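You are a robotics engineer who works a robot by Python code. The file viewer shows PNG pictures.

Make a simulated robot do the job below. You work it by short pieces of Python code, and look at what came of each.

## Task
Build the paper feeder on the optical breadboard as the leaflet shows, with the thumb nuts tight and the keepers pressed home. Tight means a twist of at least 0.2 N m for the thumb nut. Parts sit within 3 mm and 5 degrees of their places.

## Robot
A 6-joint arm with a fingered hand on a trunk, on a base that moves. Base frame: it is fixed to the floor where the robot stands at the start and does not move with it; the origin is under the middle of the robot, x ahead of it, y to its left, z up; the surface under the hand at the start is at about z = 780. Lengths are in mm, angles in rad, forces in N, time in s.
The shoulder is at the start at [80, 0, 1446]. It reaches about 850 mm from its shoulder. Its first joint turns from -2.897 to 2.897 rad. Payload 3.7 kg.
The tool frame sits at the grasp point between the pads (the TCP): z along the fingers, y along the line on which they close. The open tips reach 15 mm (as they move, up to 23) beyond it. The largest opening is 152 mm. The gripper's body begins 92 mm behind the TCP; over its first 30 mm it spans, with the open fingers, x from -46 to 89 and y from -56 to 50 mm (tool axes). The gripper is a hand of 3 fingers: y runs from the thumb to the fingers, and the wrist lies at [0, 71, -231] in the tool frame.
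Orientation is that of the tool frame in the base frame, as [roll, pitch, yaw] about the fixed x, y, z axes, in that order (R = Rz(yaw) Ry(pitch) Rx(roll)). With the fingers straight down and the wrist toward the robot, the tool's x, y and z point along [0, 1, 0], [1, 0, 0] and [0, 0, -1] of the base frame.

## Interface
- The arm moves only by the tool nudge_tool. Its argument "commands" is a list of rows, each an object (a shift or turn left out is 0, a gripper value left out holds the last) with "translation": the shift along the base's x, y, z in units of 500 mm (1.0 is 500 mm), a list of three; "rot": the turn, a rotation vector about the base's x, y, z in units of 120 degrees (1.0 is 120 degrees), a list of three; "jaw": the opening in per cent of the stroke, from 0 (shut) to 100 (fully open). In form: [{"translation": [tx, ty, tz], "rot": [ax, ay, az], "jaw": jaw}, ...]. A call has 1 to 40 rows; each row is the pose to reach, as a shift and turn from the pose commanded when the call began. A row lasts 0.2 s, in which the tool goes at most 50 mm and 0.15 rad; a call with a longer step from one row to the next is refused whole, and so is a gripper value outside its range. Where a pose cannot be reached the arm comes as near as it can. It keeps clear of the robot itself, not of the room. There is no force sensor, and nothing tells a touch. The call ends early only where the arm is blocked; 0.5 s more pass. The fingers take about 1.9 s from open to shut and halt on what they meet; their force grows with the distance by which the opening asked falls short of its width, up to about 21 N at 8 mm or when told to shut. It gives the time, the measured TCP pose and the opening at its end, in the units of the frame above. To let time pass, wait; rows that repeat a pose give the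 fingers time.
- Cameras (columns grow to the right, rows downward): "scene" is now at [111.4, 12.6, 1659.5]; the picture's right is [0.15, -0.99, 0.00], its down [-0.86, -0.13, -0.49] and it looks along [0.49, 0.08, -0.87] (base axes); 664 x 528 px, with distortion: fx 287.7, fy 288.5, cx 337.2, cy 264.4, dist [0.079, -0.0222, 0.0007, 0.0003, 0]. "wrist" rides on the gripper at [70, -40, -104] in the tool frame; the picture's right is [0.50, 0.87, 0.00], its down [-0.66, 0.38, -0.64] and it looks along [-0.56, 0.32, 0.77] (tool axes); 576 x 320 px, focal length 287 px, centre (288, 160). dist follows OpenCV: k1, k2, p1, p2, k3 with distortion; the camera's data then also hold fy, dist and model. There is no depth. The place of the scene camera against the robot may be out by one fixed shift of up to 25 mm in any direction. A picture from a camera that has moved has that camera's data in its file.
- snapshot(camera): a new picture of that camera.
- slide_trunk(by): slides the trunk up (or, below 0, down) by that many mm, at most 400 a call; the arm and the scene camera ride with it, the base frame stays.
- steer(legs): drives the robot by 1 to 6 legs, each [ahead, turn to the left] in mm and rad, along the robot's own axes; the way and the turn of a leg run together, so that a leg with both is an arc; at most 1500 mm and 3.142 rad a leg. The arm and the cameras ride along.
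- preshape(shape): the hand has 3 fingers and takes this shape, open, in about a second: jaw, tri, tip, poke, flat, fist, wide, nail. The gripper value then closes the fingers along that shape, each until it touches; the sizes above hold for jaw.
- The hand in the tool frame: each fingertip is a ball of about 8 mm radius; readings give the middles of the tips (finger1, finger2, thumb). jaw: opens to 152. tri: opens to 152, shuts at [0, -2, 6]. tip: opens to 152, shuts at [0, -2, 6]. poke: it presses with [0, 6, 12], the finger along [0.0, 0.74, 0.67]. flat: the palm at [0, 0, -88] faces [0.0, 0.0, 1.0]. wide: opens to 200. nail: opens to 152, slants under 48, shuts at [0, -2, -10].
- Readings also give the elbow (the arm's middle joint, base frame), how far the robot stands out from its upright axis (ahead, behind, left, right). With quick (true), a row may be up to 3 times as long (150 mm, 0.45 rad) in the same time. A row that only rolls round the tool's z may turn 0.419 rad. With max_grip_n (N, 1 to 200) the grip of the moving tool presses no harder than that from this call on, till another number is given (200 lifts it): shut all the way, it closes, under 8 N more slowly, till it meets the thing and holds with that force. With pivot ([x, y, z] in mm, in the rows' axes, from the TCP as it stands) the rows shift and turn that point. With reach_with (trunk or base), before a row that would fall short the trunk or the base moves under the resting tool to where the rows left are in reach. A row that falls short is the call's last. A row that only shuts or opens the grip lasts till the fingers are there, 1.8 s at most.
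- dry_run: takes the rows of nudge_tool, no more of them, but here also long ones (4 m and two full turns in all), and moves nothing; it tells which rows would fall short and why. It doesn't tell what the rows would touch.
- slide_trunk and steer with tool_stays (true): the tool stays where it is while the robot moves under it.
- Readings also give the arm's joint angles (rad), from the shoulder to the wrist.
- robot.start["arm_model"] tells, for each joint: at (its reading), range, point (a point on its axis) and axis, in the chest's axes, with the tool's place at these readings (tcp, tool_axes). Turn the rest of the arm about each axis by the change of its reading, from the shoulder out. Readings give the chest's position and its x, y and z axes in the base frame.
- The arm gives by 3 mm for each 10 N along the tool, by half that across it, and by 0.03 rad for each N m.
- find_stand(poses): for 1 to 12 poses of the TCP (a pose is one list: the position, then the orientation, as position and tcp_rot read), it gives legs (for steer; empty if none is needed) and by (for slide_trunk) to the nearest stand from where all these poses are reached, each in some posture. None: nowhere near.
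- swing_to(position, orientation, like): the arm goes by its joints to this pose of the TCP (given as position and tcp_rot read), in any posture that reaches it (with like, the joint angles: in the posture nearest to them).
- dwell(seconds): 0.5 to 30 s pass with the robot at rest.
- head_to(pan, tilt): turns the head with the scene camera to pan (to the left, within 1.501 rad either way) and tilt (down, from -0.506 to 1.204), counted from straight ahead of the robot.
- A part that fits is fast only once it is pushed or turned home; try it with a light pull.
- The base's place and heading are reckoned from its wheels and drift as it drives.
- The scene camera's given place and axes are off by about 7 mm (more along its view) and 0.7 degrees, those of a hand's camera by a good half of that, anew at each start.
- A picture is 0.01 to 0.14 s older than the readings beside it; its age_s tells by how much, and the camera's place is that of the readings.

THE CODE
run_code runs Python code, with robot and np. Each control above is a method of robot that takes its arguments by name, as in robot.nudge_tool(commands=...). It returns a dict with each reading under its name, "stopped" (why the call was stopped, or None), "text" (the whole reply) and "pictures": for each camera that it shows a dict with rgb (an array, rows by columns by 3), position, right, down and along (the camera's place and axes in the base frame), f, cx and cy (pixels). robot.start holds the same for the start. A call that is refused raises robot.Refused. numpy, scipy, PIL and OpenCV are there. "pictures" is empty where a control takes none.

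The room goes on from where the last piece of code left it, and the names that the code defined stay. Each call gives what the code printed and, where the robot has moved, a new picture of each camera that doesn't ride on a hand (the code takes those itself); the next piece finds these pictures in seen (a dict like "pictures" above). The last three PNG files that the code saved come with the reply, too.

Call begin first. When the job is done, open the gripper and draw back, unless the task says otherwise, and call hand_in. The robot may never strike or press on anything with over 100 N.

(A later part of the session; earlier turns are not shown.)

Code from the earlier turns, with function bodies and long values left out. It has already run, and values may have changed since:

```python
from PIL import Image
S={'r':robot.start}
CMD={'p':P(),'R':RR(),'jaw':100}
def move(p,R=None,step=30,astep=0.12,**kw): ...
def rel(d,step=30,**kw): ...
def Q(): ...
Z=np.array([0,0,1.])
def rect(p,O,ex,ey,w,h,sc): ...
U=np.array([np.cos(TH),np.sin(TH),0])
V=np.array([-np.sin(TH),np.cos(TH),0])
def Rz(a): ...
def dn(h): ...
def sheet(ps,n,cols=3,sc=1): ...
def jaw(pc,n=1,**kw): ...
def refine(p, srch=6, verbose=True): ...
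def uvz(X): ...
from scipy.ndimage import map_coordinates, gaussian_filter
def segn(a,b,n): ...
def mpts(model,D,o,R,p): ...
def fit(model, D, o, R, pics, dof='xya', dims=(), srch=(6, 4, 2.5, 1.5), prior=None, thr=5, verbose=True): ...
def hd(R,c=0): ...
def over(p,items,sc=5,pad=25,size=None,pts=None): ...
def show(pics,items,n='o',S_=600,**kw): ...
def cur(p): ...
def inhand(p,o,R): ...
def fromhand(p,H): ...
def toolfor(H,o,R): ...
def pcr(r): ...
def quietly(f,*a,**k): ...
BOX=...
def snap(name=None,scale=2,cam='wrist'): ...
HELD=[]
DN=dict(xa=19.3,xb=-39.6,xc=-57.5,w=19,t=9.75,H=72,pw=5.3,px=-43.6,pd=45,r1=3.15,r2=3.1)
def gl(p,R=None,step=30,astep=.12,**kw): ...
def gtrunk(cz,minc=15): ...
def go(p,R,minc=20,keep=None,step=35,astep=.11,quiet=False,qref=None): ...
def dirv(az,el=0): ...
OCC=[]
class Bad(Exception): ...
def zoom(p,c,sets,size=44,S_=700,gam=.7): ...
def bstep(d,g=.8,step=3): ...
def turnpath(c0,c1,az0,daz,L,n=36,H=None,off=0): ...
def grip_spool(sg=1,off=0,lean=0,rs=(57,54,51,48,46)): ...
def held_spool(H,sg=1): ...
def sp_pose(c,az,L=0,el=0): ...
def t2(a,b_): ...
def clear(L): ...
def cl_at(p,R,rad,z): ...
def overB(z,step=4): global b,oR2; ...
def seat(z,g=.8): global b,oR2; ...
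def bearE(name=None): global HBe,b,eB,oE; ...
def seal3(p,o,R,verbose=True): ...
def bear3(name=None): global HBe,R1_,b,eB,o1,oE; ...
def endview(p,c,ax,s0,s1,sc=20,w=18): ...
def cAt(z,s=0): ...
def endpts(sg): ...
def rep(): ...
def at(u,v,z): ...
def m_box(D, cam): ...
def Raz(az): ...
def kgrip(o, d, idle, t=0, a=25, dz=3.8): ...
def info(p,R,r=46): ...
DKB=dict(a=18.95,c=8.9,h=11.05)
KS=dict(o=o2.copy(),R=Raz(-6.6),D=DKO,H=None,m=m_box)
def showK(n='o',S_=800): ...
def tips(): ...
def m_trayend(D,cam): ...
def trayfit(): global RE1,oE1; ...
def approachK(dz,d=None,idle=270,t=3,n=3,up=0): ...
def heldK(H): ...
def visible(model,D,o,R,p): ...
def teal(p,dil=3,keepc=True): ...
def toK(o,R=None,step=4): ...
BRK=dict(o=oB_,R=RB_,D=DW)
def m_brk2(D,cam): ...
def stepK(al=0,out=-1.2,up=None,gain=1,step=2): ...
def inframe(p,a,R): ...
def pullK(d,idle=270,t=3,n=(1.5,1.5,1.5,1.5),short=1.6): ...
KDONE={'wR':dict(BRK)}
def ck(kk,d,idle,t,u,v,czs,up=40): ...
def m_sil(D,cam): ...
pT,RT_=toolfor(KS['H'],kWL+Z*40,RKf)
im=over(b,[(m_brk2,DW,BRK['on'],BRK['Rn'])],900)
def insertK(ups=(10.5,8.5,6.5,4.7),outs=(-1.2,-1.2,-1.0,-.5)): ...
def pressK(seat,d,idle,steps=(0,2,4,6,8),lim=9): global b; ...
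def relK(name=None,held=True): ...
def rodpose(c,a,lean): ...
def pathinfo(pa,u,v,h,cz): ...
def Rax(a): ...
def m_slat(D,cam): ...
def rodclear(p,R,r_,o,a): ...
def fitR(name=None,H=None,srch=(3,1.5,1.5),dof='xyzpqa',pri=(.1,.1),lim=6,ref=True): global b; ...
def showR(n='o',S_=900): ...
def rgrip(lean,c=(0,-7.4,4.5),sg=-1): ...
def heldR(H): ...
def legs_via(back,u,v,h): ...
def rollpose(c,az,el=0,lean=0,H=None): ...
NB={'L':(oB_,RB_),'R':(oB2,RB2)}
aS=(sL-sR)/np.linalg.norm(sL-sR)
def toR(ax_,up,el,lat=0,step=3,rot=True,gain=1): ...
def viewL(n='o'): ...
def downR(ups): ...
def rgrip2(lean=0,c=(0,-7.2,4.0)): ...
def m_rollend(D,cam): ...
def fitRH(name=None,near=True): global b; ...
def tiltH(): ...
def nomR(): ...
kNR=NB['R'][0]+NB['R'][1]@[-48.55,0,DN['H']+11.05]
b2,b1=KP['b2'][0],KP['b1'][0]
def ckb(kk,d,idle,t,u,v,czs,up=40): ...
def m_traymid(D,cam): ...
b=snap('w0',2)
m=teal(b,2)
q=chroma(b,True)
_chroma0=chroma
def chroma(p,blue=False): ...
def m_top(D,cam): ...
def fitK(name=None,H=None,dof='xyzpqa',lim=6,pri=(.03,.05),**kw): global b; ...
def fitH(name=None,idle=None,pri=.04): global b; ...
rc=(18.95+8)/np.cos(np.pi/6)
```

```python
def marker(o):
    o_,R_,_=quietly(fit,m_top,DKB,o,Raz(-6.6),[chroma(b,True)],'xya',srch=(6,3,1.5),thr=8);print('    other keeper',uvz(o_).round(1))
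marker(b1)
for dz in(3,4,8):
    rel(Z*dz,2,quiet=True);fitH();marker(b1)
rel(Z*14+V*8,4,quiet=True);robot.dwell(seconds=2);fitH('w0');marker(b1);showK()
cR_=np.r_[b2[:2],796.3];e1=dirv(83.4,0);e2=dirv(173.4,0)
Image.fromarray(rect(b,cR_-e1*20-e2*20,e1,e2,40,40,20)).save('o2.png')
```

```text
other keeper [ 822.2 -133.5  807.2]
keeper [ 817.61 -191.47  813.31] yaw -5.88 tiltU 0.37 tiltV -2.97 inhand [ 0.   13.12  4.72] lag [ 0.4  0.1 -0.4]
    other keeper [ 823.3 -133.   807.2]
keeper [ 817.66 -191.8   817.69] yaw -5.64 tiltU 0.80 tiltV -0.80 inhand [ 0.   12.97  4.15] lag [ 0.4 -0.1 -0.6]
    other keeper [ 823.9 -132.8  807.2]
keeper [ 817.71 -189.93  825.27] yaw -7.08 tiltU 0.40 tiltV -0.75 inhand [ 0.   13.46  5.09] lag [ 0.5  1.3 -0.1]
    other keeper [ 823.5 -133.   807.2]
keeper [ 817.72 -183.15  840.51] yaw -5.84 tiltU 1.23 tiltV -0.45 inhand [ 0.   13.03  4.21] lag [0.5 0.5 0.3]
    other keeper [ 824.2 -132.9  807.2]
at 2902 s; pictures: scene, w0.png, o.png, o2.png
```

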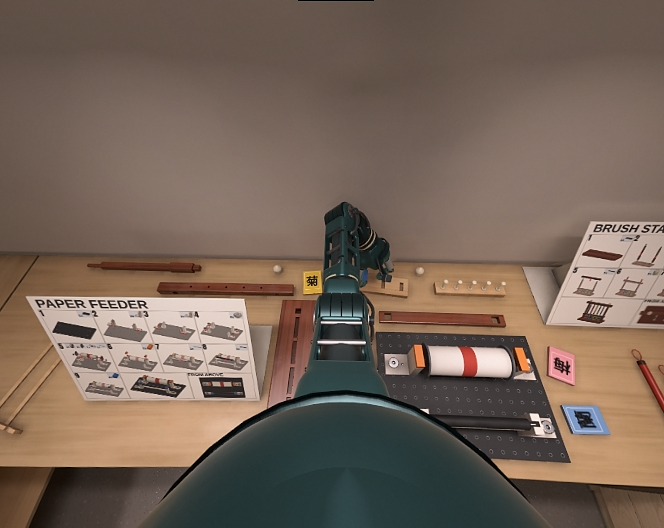

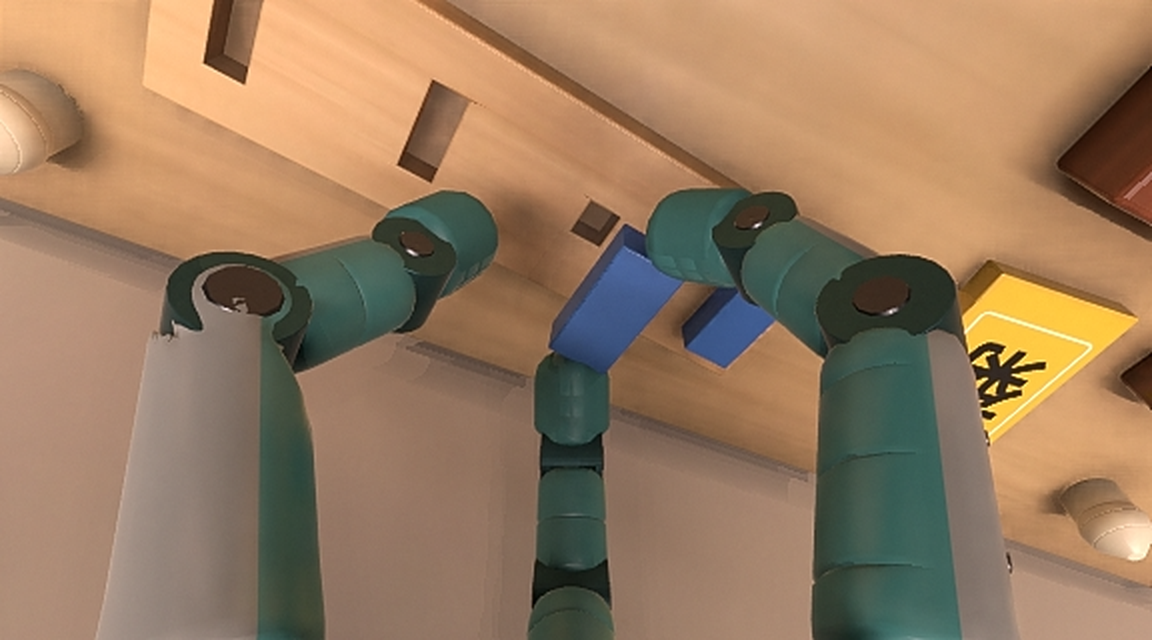

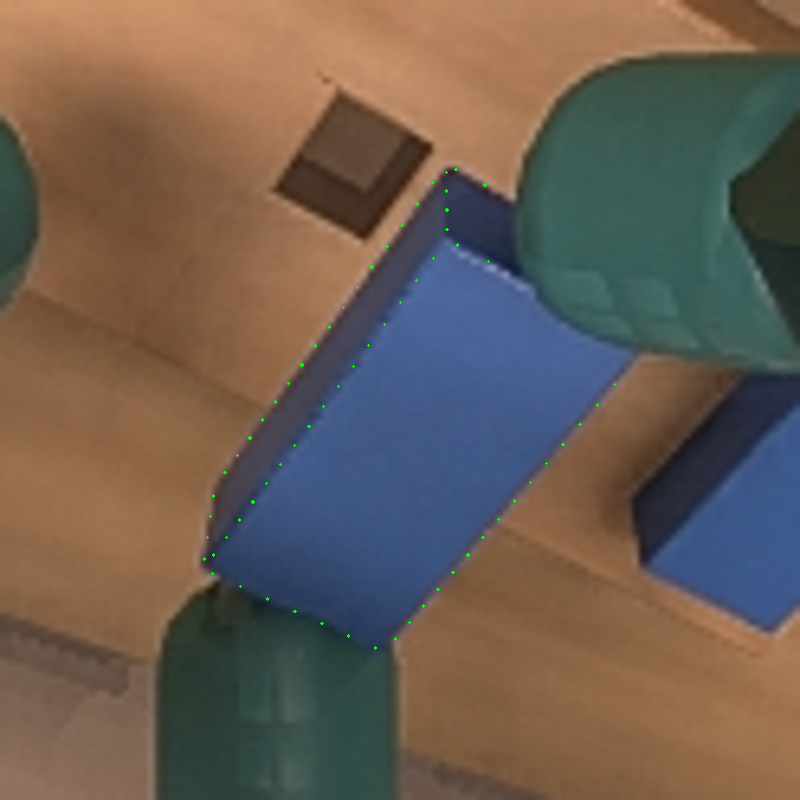

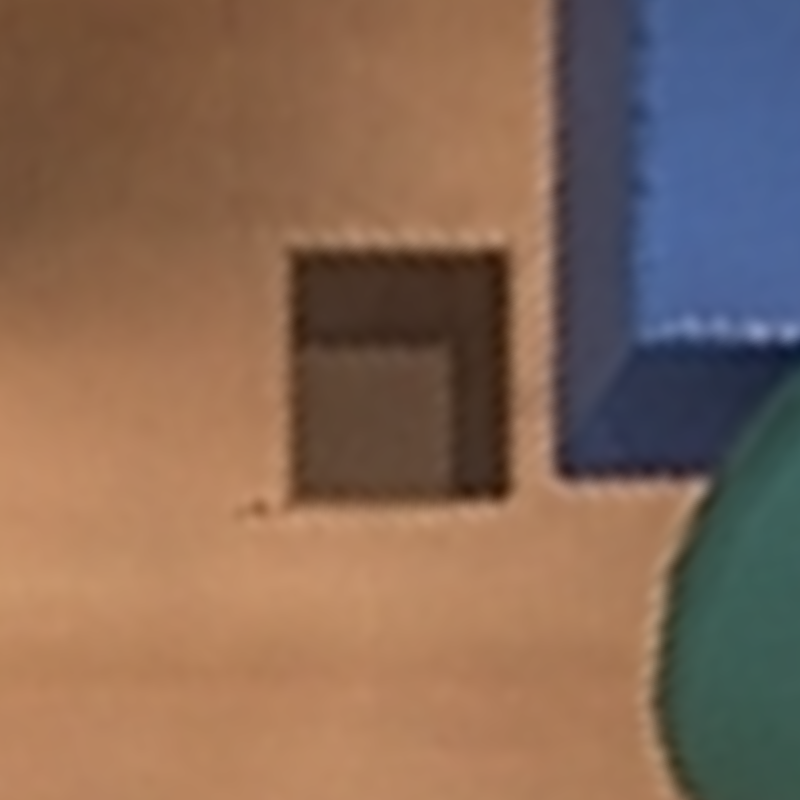

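```python
heldK(KS['H']);assert gtrunk(1478);fitH()
RKn=Raz(hd(NB['R'][1])+90)
pT,RT_=toolfor(KS['H'],np.r_[kNR[:2],945],RKn)
assert gl(pT,RT_,15,.06,minc=8);fitH()
BRK.update(o=NB['R'][0],R=NB['R'][1],D=DN,fix=False)
toK(kNR+Z*30+aS*1.2,RKn,8);relK('w0');print(uvz(BRK['seat']),uvz(kNR),Q().round(2))
OCC[:]=[(KS['o'],KS['R'],m_box(DKB,None)[1])];im=over(b,[(m_brk2,DN,BRK['on'],BRK['Rn'])],900);OCC.clear();sheet([im,over(b,[(m_box,DKB,KS['o'],KS['R'])],900)],'o',2)
```

```text
NO TRUNK {'table': 38, 'wall': 15, 'tray': 24, 'keepers': 11}
Traceback (most recent call last):
  File "code357", line 1, in <module>
    heldK(KS['H']);assert gtrunk(1478);fitH()
                          ~~~~~~^^^^^^
AssertionError
at 2902 s; pictures: none, as the robot has not moved
```

```python
rel(Z*25-U*45,8,quiet=True)
assert gtrunk(1478);fitH()
RKn=Raz(hd(NB['R'][1])+90)
pT,RT_=toolfor(KS['H'],np.r_[kNR[:2],945],RKn)
assert gl(pT,RT_,15,.06,minc=8);fitH()
BRK.update(o=NB['R'][0],R=NB['R'][1],D=DN,fix=False)
toK(kNR+Z*30+aS*1.2,RKn,8);relK('w0');print(uvz(BRK['seat']),uvz(kNR),Q().round(2))
OCC[:]=[(KS['o'],KS['R'],m_box(DKB,None)[1])];im=over(b,[(m_brk2,DN,BRK['on'],BRK['Rn'])],900);OCC.clear();sheet([im,over(b,[(m_box,DKB,KS['o'],KS['R'])],900)],'o',2)
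```

```text
t2906 uvz [ 770.9 -196.1  978.2] h 83.6 w 41.2 m 0.2 cz 1475  
keeper [ 772.31 -183.32  972.98] yaw -5.88 tiltU 1.22 tiltV -0.52 inhand [ 0.   13.08  4.56] lag [0. 0. 0.]
t2913 uvz [ 449.3 -542.9  951.1] h 89.5 w 41.4 m 0.22 cz 1475  
keeper [ 449.93 -529.94  947.18] yaw 0.31 tiltU 0.55 tiltV -2.28 inhand [ 0.   12.29  3.55] lag [-0.8  0.5  1.1]
keeper [ 450.75 -526.61  908.06] yaw -0.66 tiltU -2.33 tiltV 0.50 inhand [ 0.   12.78  4.26] lag [-0.7  2.1 -0.2]
     vs seat: along 0.02 out -3.42 up 27.90 dyaw -0.29
[ 450.706 -530.03   880.154] [ 450.705 -529.728  880.154] [ 1.25  0.13  0.    1.55 -0.28 -0.92 -2.71]
at 2914 s; pictures: scene, w0.png, o.png
```

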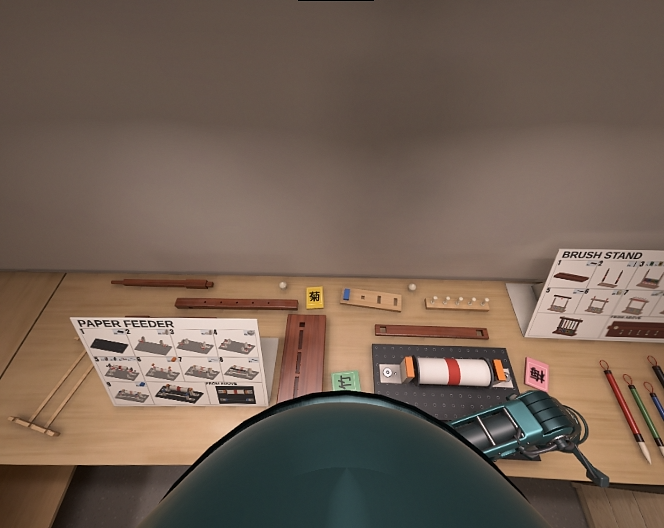

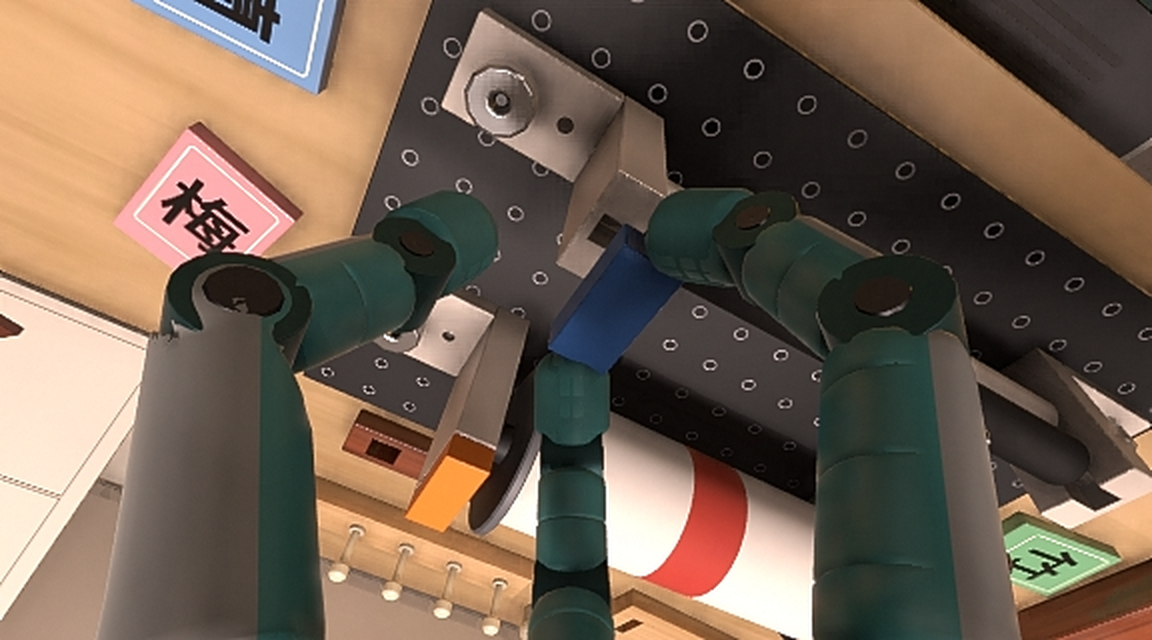

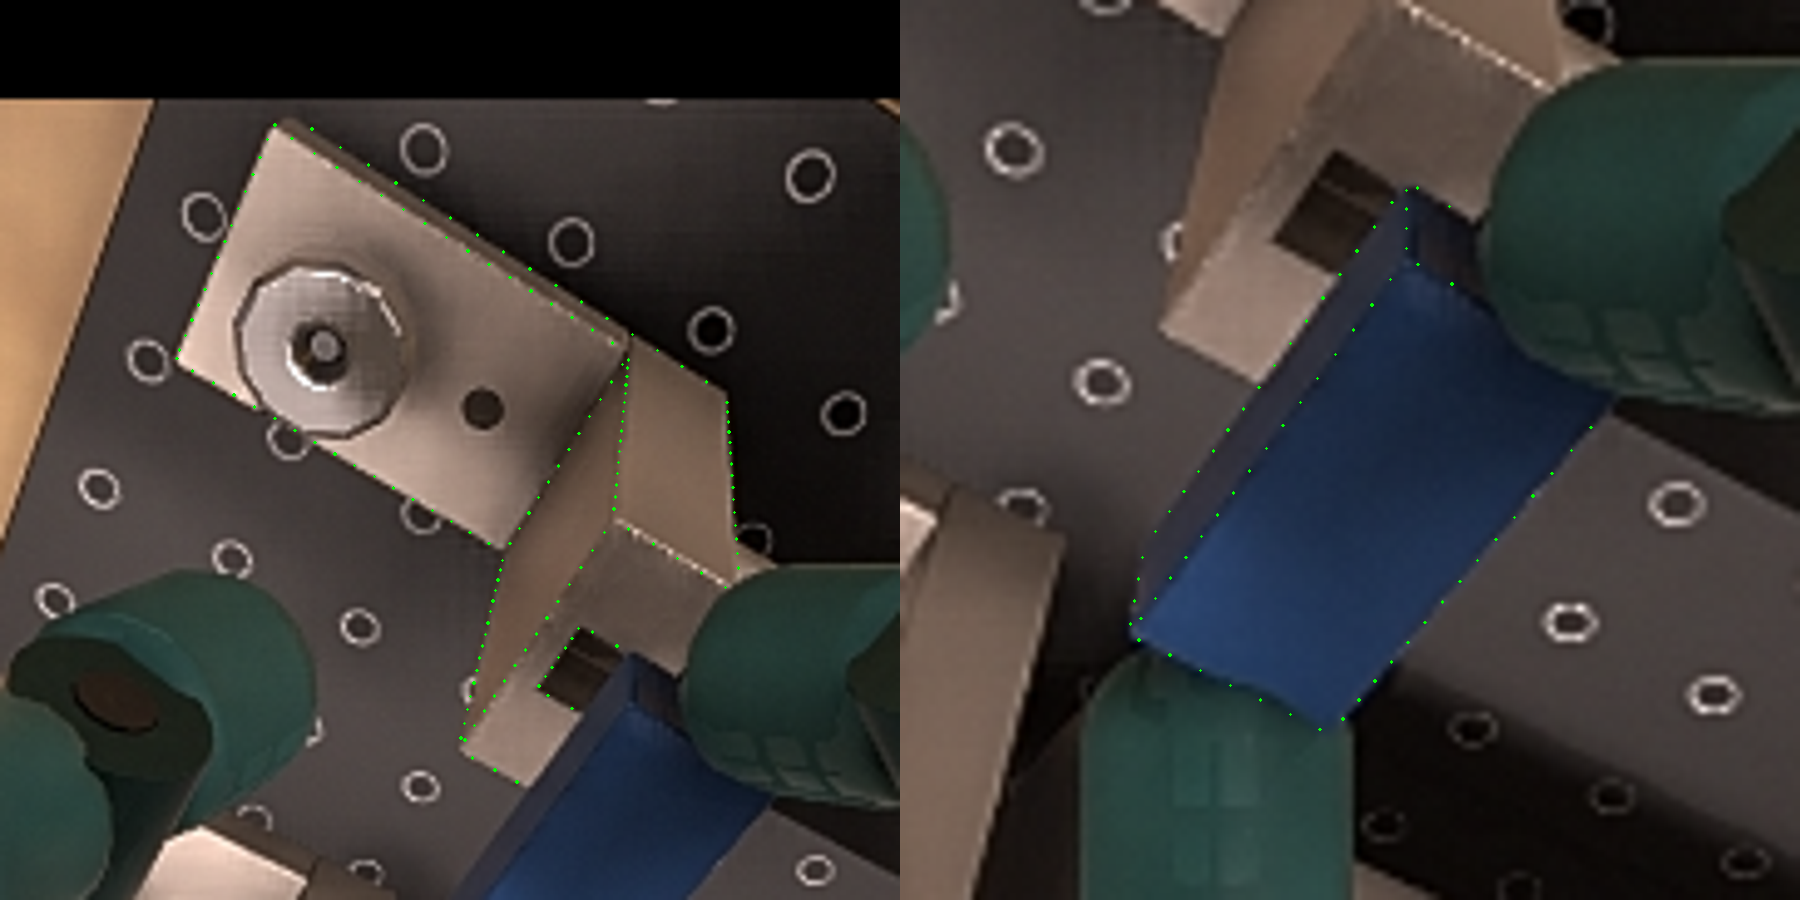

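```python
def nomH(t):
    p_,R_=kgrip(np.zeros(3),-V,270,t,18.95,1.9);return R_.T@Raz(0)
KS['Rn']=nomH(3)
_fitH=fitH
def fitH(name=None,idle=None,pri=.04):
    global b
    if KS.get('Rn') is None: return _fitH(name,idle,pri)
    b=refine(snap(name),verbose=False);b['mask']=teal(b);a,Rt=cur(b)
    q=inframe(chroma(b,True),a,Rt);o=KS['H'][0].copy();o[0]=0;R=KS['Rn']
    o_,R_,_=quietly(fit,m_top,KS['D'],o,R,[q],'yz',srch=(3.5,2,1.5),prior=np.array([pri]*6),thr=4)
    q=inframe(b,a,Rt);q['g']=gaussian_filter((b['rgb'].astype('f4')/255)**.6*255,(.5,.5,0))
    o_,R_,_=quietly(fit,KS['m'],KS['D'],o_,R_,[q],'yzpqa',srch=(1.5,1.0),prior=np.array([pri]*3+[.5,2,1]),thr=3)
    KS['H']=(o_,R_);KS['o'],KS['R']=fromhand(b,KS['H']);z=KS['R'][:,2]
    print('keeper',uvz(KS['o']).round(2),'yaw %.2f tiltU %.2f tiltV %.2f'%(hd(KS['R']),np.degrees(z@U),np.degrees(z@V)),'inhand',o_.round(2),'lag',(uvz(cur(b)[0])-uvz(CMD['p'])).round(1))
_,Rn_=kgrip(kNR,-dirv(hd(NB['R'][1])+180,0),270,3,18.95,1.9)
dR=Rn_@cur(b)[1].T;move(KS['o']-Z*13+dR@(CMD['p']-KS['o']),dR@CMD['R'],5,quiet=True);relK()
stepK(up=12,out=-1.2,step=3);relK()
for k in range(3):
    if abs(BRK['e'][0])<.3 and abs(BRK['e'][1]+1.2)<.6: break
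    stepK(gain=.7);relK()
sheet([zoom(b,BRK['seat']-Z*5,[(mpts(m_box,DKB,KS['o'],KS['R'],b)[0]@KS['R'].T+KS['o'],(0,255,0))],120,1000,.6)],'o',1)
```

```text
keeper [ 451.26 -527.08  895.37] yaw -0.17 tiltU -0.37 tiltV -2.46 inhand [ 0.   12.73  4.71] lag [-0.3  1.7  0.7]
     vs seat: along 0.53 out -2.94 up 15.21 dyaw 0.18
keeper [ 451.23 -529.2   892.49] yaw 0.35 tiltU -0.32 tiltV -2.04 inhand [ 0.   12.73  4.28] lag [0.2 1.3 0.6]
     vs seat: along 0.58 out -0.79 up 12.33 dyaw 0.68
keeper [ 451.22 -529.36  892.8 ] yaw 0.30 tiltU -0.35 tiltV -2.18 inhand [ 0.   12.65  4.13] lag [0.6 0.9 0.8]
     vs seat: along 0.54 out -0.62 up 12.65 dyaw 0.63
keeper [ 450.27 -528.3   892.59] yaw 0.31 tiltU -0.34 tiltV -2.19 inhand [ 0.   12.66  4.16] lag [0.1 1.5 0.6]
     vs seat: along -0.42 out -1.69 up 12.43 dyaw 0.64
keeper [ 450.14 -529.17  892.45] yaw 0.05 tiltU -0.31 tiltV -0.77 inhand [ 0.   12.99  4.1 ] lag [-0.4  0.7  0.4]
     vs seat: along -0.49 out -0.88 up 12.30 dyaw 0.33
at 2918 s; pictures: scene, o.png
```

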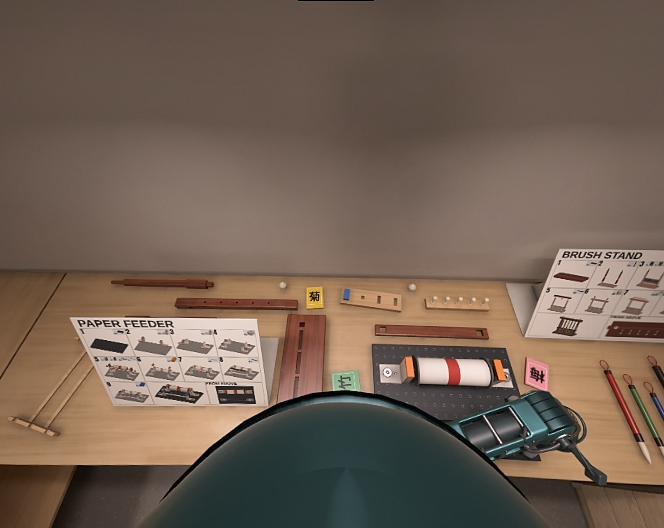

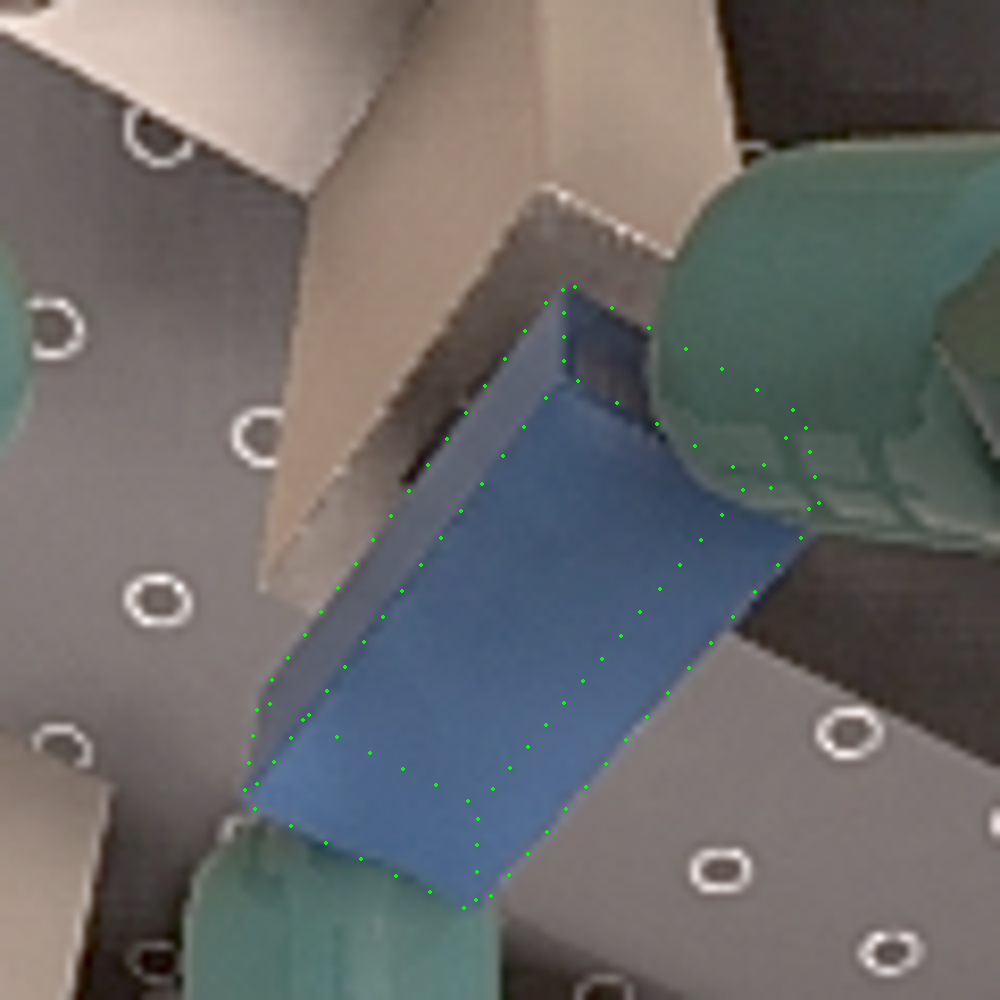

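```python
ok=insertK(ups=(10,8,6.2,4.5),outs=(-1.2,-1.2,-1.0,-.5))
sheet([zoom(b,BRK['seat']-Z*5,[],120,1000,.6)],'o',1)
```

```text
keeper [ 450.21 -528.13  889.22] yaw -0.00 tiltU -0.36 tiltV -2.37 inhand [ 0.   12.91  5.05] lag [-0.6  1.7  0.4]
     vs seat: along -0.46 out -1.86 up 9.07 dyaw 0.30
keeper [ 451.03 -528.27  888.41] yaw 0.23 tiltU -0.29 tiltV -2.79 inhand [ 0.   12.61  4.65] lag [-0.1  2.2  0.3]
     vs seat: along 0.38 out -1.71 up 8.26 dyaw 0.49
keeper [ 450.4  -529.41  886.88] yaw 0.45 tiltU -0.33 tiltV -1.64 inhand [ 0.   12.75  4.24] lag [-0.5  1.4  0.4]
     vs seat: along -0.24 out -0.57 up 6.73 dyaw 0.72
keeper [ 450.43 -529.39  884.74] yaw 0.34 tiltU -0.31 tiltV -2.53 inhand [ 0.   12.69  4.43] lag [-0.6  1.6  0.6]
     vs seat: along -0.19 out -0.63 up 4.58 dyaw 0.61
at 2921 s; pictures: scene, o.png
```

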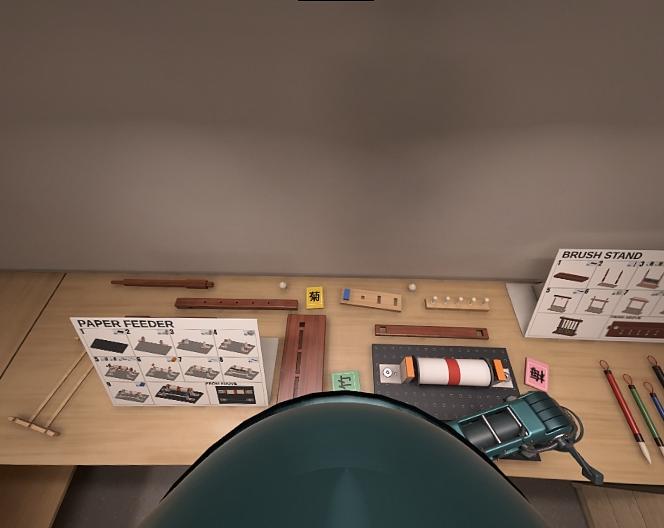

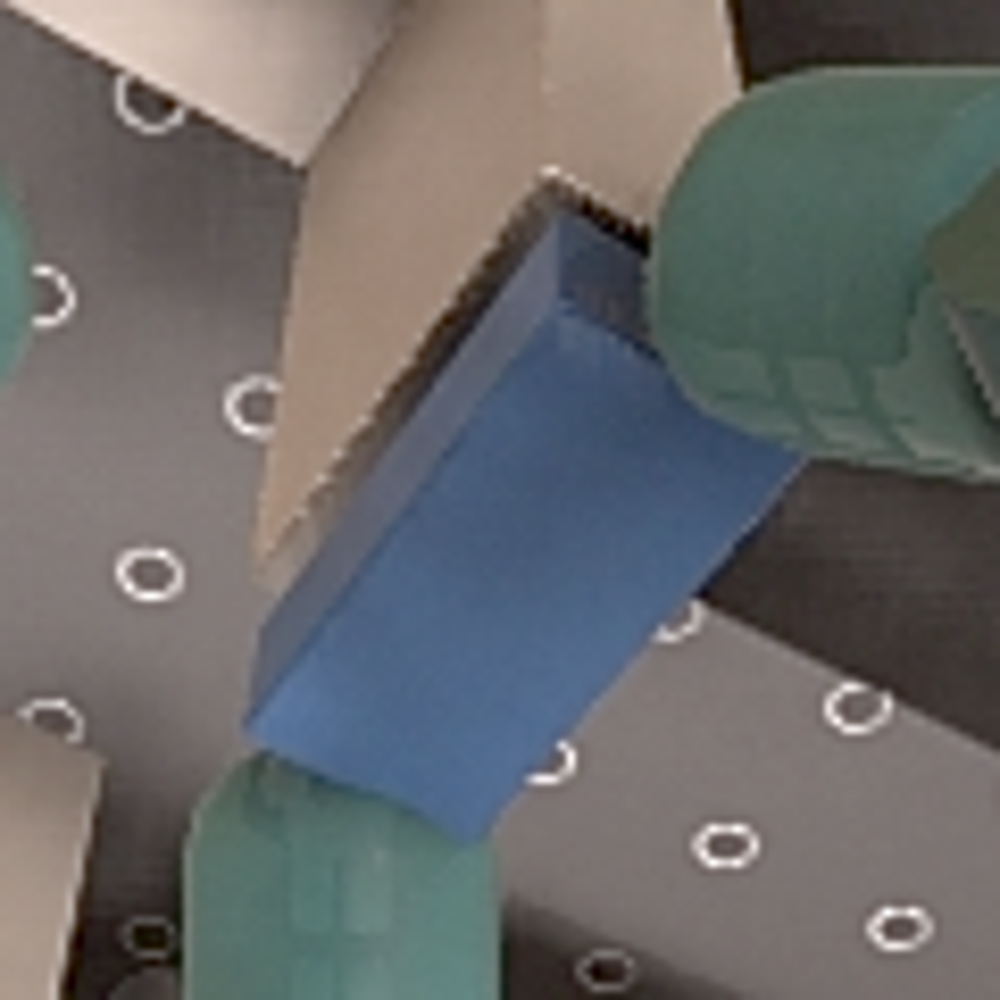

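```python
stepK(up=2.6,out=0,gain=.8,step=1);relK()
stepK(up=.9,out=0,gain=.6,step=1);relK()
rel(-Z*1.2,1,quiet=True);relK()
for r_ in(32,35,39): jaw(pcr(r_),2)
HELD.clear();KS['Rn']=None
rel(Z*20,5,quiet=True);relK('w0',held=False);showK('o',900)
```

```text
keeper [ 450.75 -530.82  882.94] yaw 0.47 tiltU -0.37 tiltV -0.91 inhand [ 0.   12.89  4.11] lag [-0.5  0.4  0.5]
     vs seat: along 0.15 out 0.82 up 2.78 dyaw 0.76
keeper [ 450.59 -529.83  880.63] yaw 0.60 tiltU -0.33 tiltV -0.17 inhand [ 0.   12.89  4.57] lag [-0.5  1.   0.6]
     vs seat: along 0.02 out -0.20 up 0.47 dyaw 0.80
keeper [ 450.61 -529.85  880.47] yaw 0.27 tiltU -0.30 tiltV 0.53 inhand [ 0.   12.87  3.97] lag [-0.5  0.9  1. ]
     vs seat: along -0.01 out -0.14 up 0.31 dyaw 0.53
keeper [ 450.54 -529.27  881.09] yaw 1.19 tiltU 0.90 tiltV 1.30 inhand [ 1.25 13.21 22.49] lag [0.5 2.2 0.1]
     vs seat: along -0.16 out -0.75 up 0.94 dyaw 1.56
at 2927 s; pictures: scene, w0.png, o.png
```

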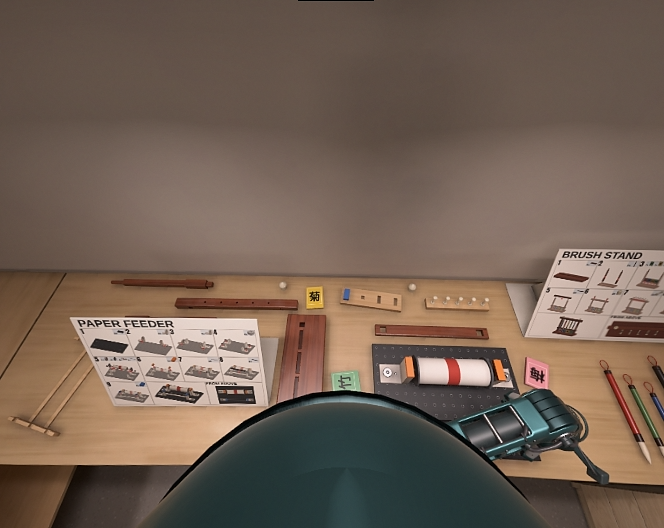

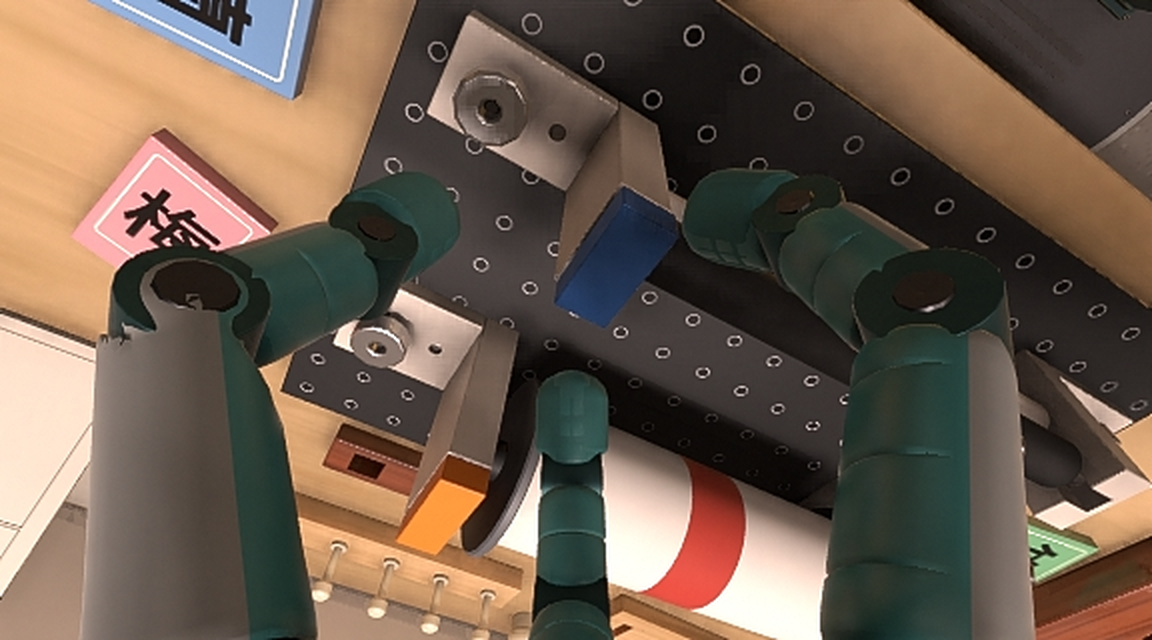

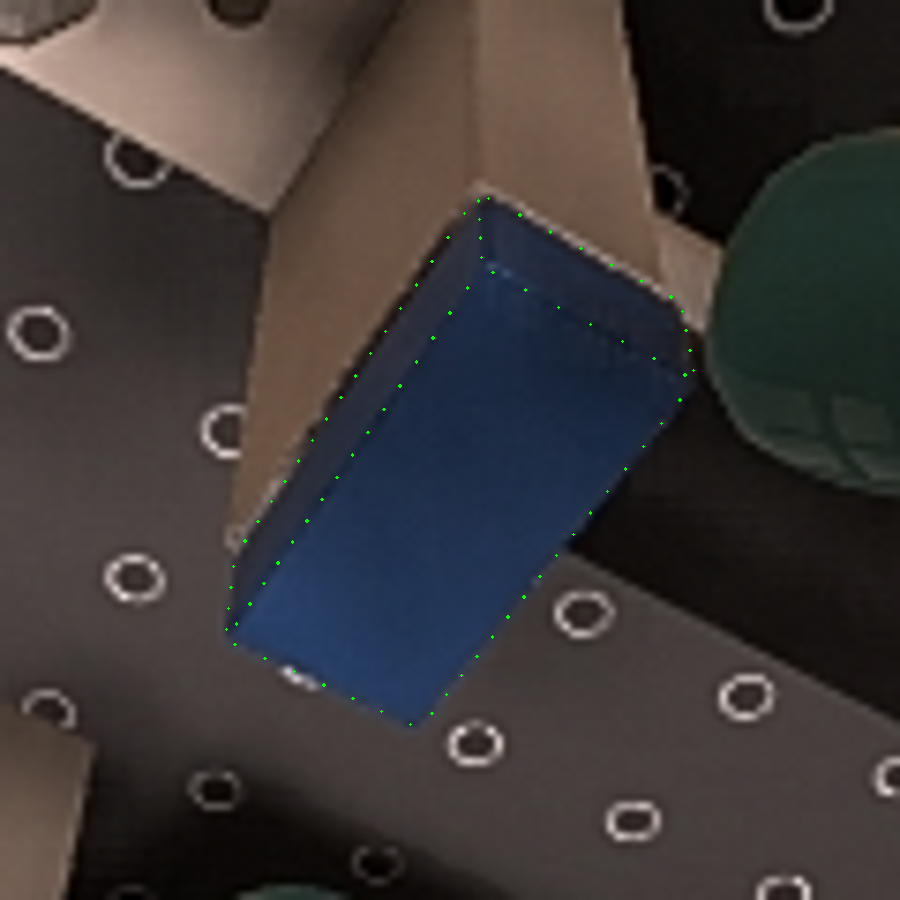

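```python
rel(Z*8,5,quiet=True)
pressK(BRK['seat']+aS*.3,-aS,270,steps=(0,2,4,6,8,9.5))
BRK['fix']=True;BRK['o'],BRK['R']=BRK['on'],BRK['Rn']
pullK(-aS,270,3,n=(1.5,1.5,1.5),short=2.4);snap('w1',2);showK()
```

```text
start [-0.2  1.4  2.5]
0 tcp [-0.3 -1.   0.3] lag 0.3 [[6.0, 4.0, 6.0], [-6.0, 2.0, 6.0], [0.0, -6.0, 6.0]]
2 tcp [-0.4 -0.7 -0.5] lag 1.5 [[6.0, 4.0, 6.0], [-6.0, 2.0, 6.0], [0.0, -6.0, 6.0]]
4 tcp [-0.2 -1.4 -0.6] lag 3.4 [[6.0, 4.0, 6.0], [-6.0, 2.0, 6.0], [0.0, -6.0, 6.0]]
6 tcp [-0.3 -1.5 -0.8] lag 5.2 [[6.0, 4.0, 6.0], [-6.0, 2.0, 6.0], [0.0, -6.0, 6.0]]
8 tcp [-0.3 -1.7 -0.9] lag 7.1 [[6.0, 4.0, 6.0], [-6.0, 2.0, 6.0], [0.0, -6.0, 6.0]]
9.5 tcp [-0.3 -1.7 -0.9] lag 8.6 [[6.0, 4.0, 6.0], [-6.0, 2.0, 6.0], [0.0, -6.0, 6.0]]
keeper [ 450.7  -530.17  881.66] yaw 1.02 tiltU 2.06 tiltV 1.44 inhand [-0.4  15.19 21.02] lag [-0.5  1.   0.5]
     vs seat: along 0.01 out 0.15 up 1.51 dyaw 1.39
keeper [ 450.36 -530.45  881.82] yaw 0.85 tiltU 2.01 tiltV 0.46 inhand [-0.41 14.33  1.73] lag [-1.3  1.6  0.8]
     vs seat: along -0.32 out 0.43 up 1.66 dyaw 1.21
keeper [ 450.38 -530.5   881.89] yaw 0.50 tiltU 1.73 tiltV -0.01 inhand [ 0.   14.12  1.92] lag [-0.8  1.8  1.1]
     vs seat: along -0.30 out 0.48 up 1.74 dyaw 0.87
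keeper [ 450.59 -530.39  881.37] yaw 0.34 tiltU 1.29 tiltV -0.40 inhand [ 0.   13.97  2.63] lag [-0.6  2.  -0.3]
     vs seat: along -0.09 out 0.37 up 1.21 dyaw 0.71
keeper [ 450.76 -530.19  881.23] yaw 0.58 tiltU 1.50 tiltV 0.14 inhand [ 0.   14.24  3.69] lag [-0.4  2.  -0.8]
     vs seat: along 0.07 out 0.17 up 1.07 dyaw 0.94
keeper [ 451.03 -529.71  880.57] yaw 0.67 tiltU 1.36 tiltV 2.40 inhand [ 0.   14.91  5.59] lag [-0.2  1.9 -1. ]
     vs seat: along 0.34 out -0.31 up 0.42 dyaw 1.03
at 2948 s; pictures: scene, w0.png, w1.png, o.png
```

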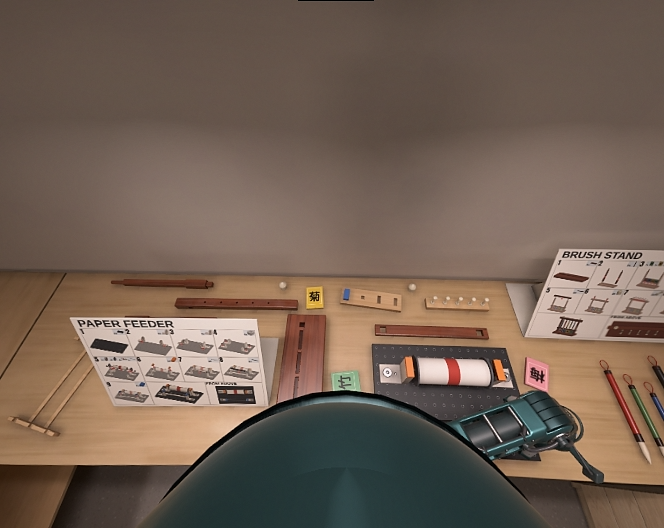

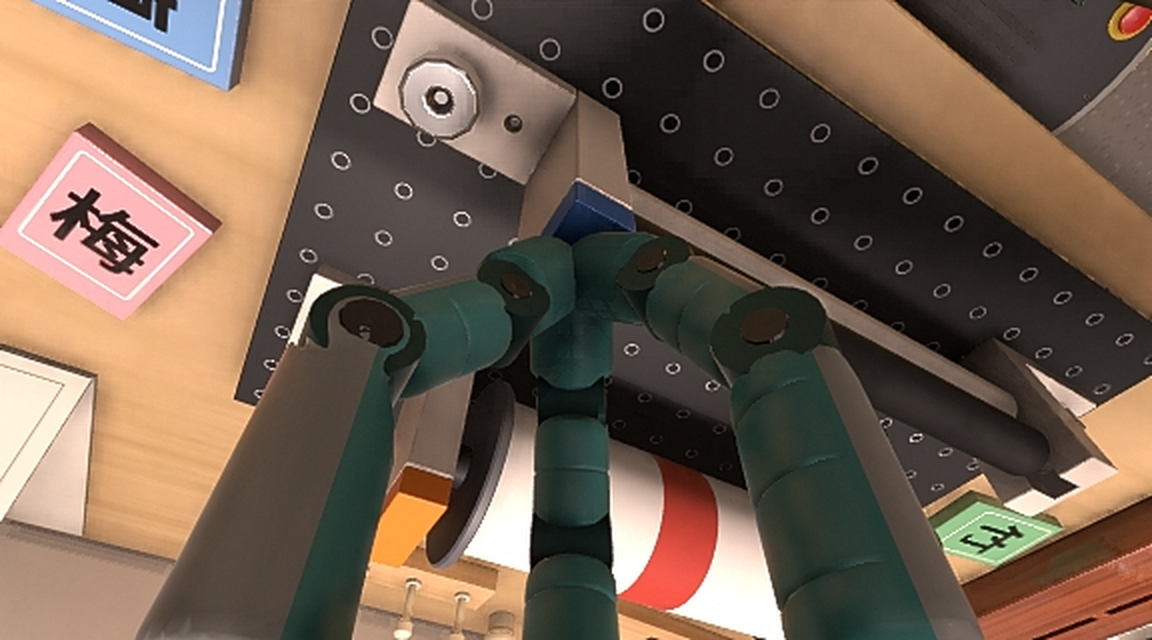

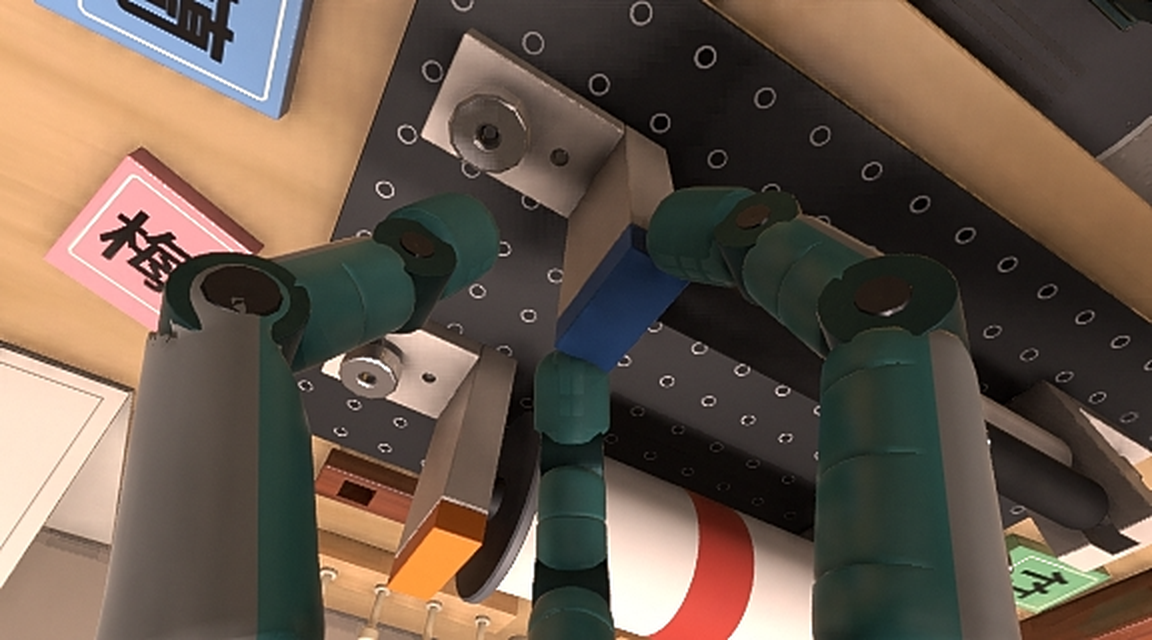

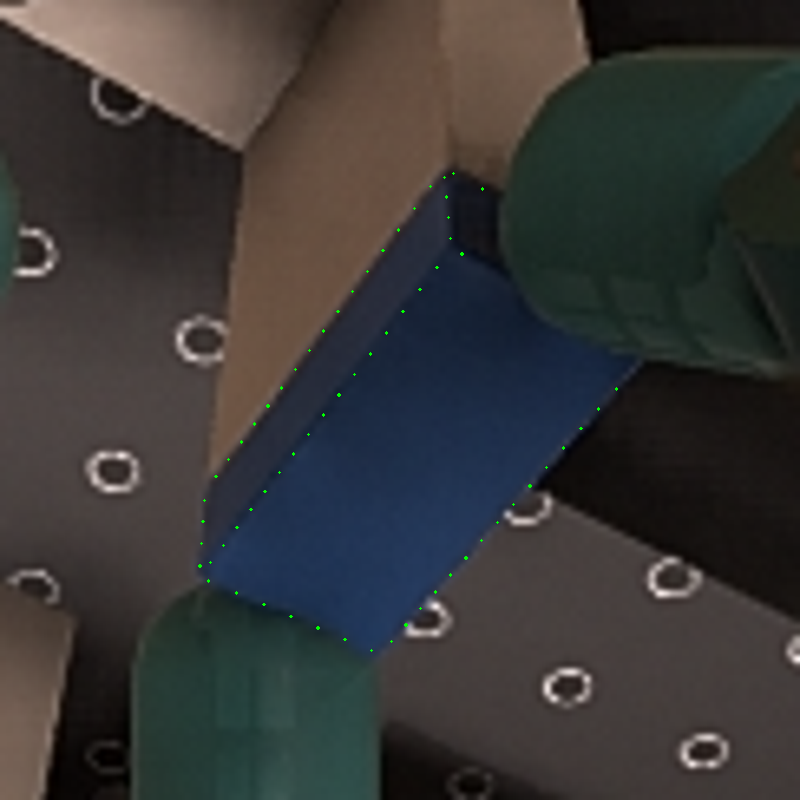

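```python
rel(-Z*2,1,quiet=True)
for r_ in(32,38): jaw(pcr(r_),2)
rel(Z*70,10,quiet=True);BOX['nR']=(431,470,-540,-518,882);KDONE['nR']=dict(BRK)
r=go(at(720,-180,1010),dn(115),25);assert r
assert gtrunk(1365)
KS.update(o=b1.copy(),R=Raz(-6.6),D=DKB,idle=270,Rn=None)
pK,RK_=kgrip(b1,dirv(-96.6,0),270,3,18.95,1.9)
print(info(pK,RK_,36),info(pK+Z*40,RK_,38))
r=go(pK+Z*40,RK_,8);assert r;fitK('w0',dof='xyza');showK()
```

```text
t2955 uvz [ 718.9 -180.7 1010.3] h 114.9 w 61.6 m 0.32 cz 1476  
t2957 uvz [ 719.8 -180.6  899.1] h 115.0 w 61.6 m 0.31 cz 1366  
(0.3, [-0.1, 0.7, 0.0, 0.6, -0.7, -1.6, -1.3], {'table': 16, 'wall': 11, 'tray': 1, 'keepers': -9}) (0.3, [-0.1, 0.7, 0.0, 0.9, -0.7, -1.7, -1.4], {'wall': 10})
t2959 uvz [ 821.  -148.2  851.9] h 83.3 w 61.6 m 0.29 cz 1366  
keeper [ 823.25 -134.69  807.49] yaw -6.51 tiltU 0.00 tiltV 0.00 inhand [-0.53 16.08 43.6 ] lag [-0.3  1.2 -0.2]
at 2959 s; pictures: scene, w0.png, o.png
```

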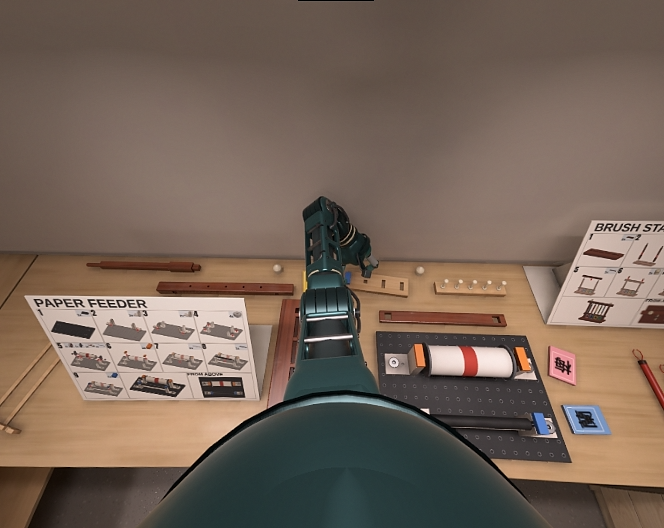

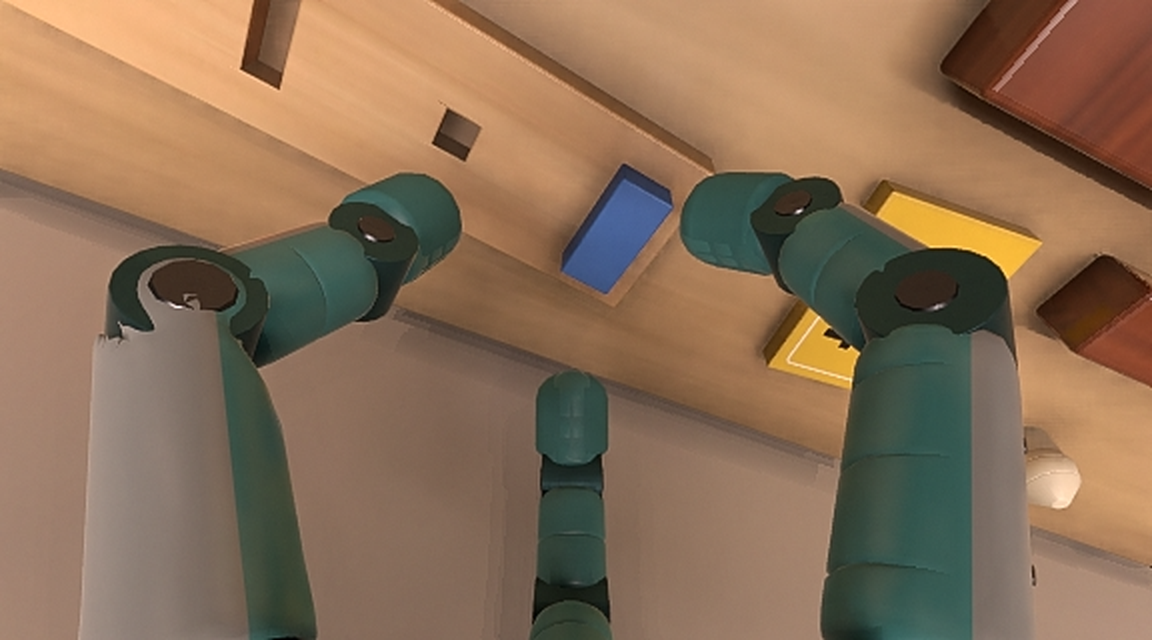

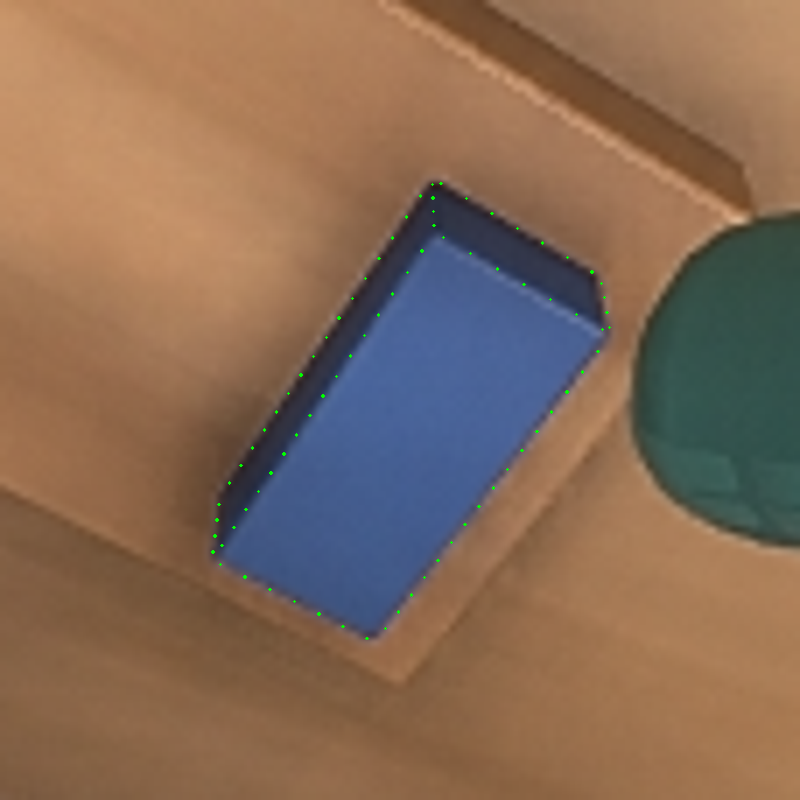

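```python
jaw(pcr(35.5),2)
approachK(1.9,n=1,up=14);approachK(1.9,n=1,up=3);approachK(1.75,n=3)
rel(V*(KS['H'][0][1]-14.5),1,quiet=True);fitK(dof='xyza')
assert abs(KS['H'][0][0])<1.3 and KS['H'][0][2]<4.9
for r_ in(33.2,31.2,29.2): jaw(pcr(r_),2)
print(np.round(S['r']['fingertips'],1).tolist());fitH()
oE1,RE1=at(800.5,-317.5,796.3)+dirv(83.45,0)*205,Raz(83.45+180);trayfit()
for dz in(4,3,4):
    rel(Z*dz,2,quiet=True);fitH('w0');trayfit()
    if abs(RE1[:,2]@V)>.03 or KS['H'][0][2]>6: break
show([b],[(m_box,DKB,KS['o'],KS['R']),(m_trayend,{},oE1,RE1)],'o',900)
```

```text
keeper [ 823.1  -134.05  807.94] yaw -6.46 tiltU 0.00 tiltV 0.00 inhand [-0.01 17.76 18.07] lag [-0.7  0.2  0.2]
keeper [ 822.9  -134.28  806.9 ] yaw -6.55 tiltU 0.00 tiltV 0.00 inhand [-0.59 15.76  7.33] lag [-1.5 -0.1 -0.5]
keeper [ 822.82 -133.65  807.92] yaw -6.61 tiltU 0.00 tiltV 0.00 inhand [-0.03 15.93  4.3 ] lag [-1.7  0.1  0.6]
keeper [ 823.67 -134.18  807.  ] yaw -6.52 tiltU 0.00 tiltV 0.00 inhand [-0.06 13.94  4.33] lag [-0.6  0.1 -0.4]
[[26.2, 14.6, 6.0], [-26.1, 15.5, 6.5], [-0.1, -28.0, 6.0]]
keeper [ 823.5  -136.02  807.61] yaw -4.99 tiltU 0.67 tiltV 1.09 inhand [ 0.   12.07  4.02] lag [-0.5  0.1 -0.2]
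   tray end [ 825.3 -116.   795.7] yaw -96.56 tiltU 0.47 tiltV 0.13 keeper in tray [20.1  0.4 11.9]
keeper [ 822.97 -136.72  811.08] yaw -5.17 tiltU 1.00 tiltV -1.45 inhand [ 0.   12.23  4.44] lag [-1.1 -0.7 -0.3]
   tray end [ 824.6 -115.8  796. ] yaw -96.55 tiltU 0.45 tiltV 0.11 keeper in tray [21.   0.6 15. ]
keeper [ 823.61 -135.91  813.14] yaw -5.84 tiltU -0.29 tiltV -0.82 inhand [ 0.   12.35  4.79] lag [-0.4  0.  -0.9]
   tray end [ 824.6 -119.1  797. ] yaw -96.20 tiltU 0.40 tiltV -0.98 keeper in tray [16.5  0.7 16.5]
keeper [ 824.09 -136.16  817.31] yaw -5.14 tiltU 2.11 tiltV -0.82 inhand [ 0.   11.85  4.34] lag [ 0.1  0.2 -1.2]
   tray end [ 825.3 -116.7  795.5] yaw -96.46 tiltU 0.46 tiltV -0.29 keeper in tray [19.3  0.8 21.9]
at 2970 s; pictures: scene, w0.png, o.png
```

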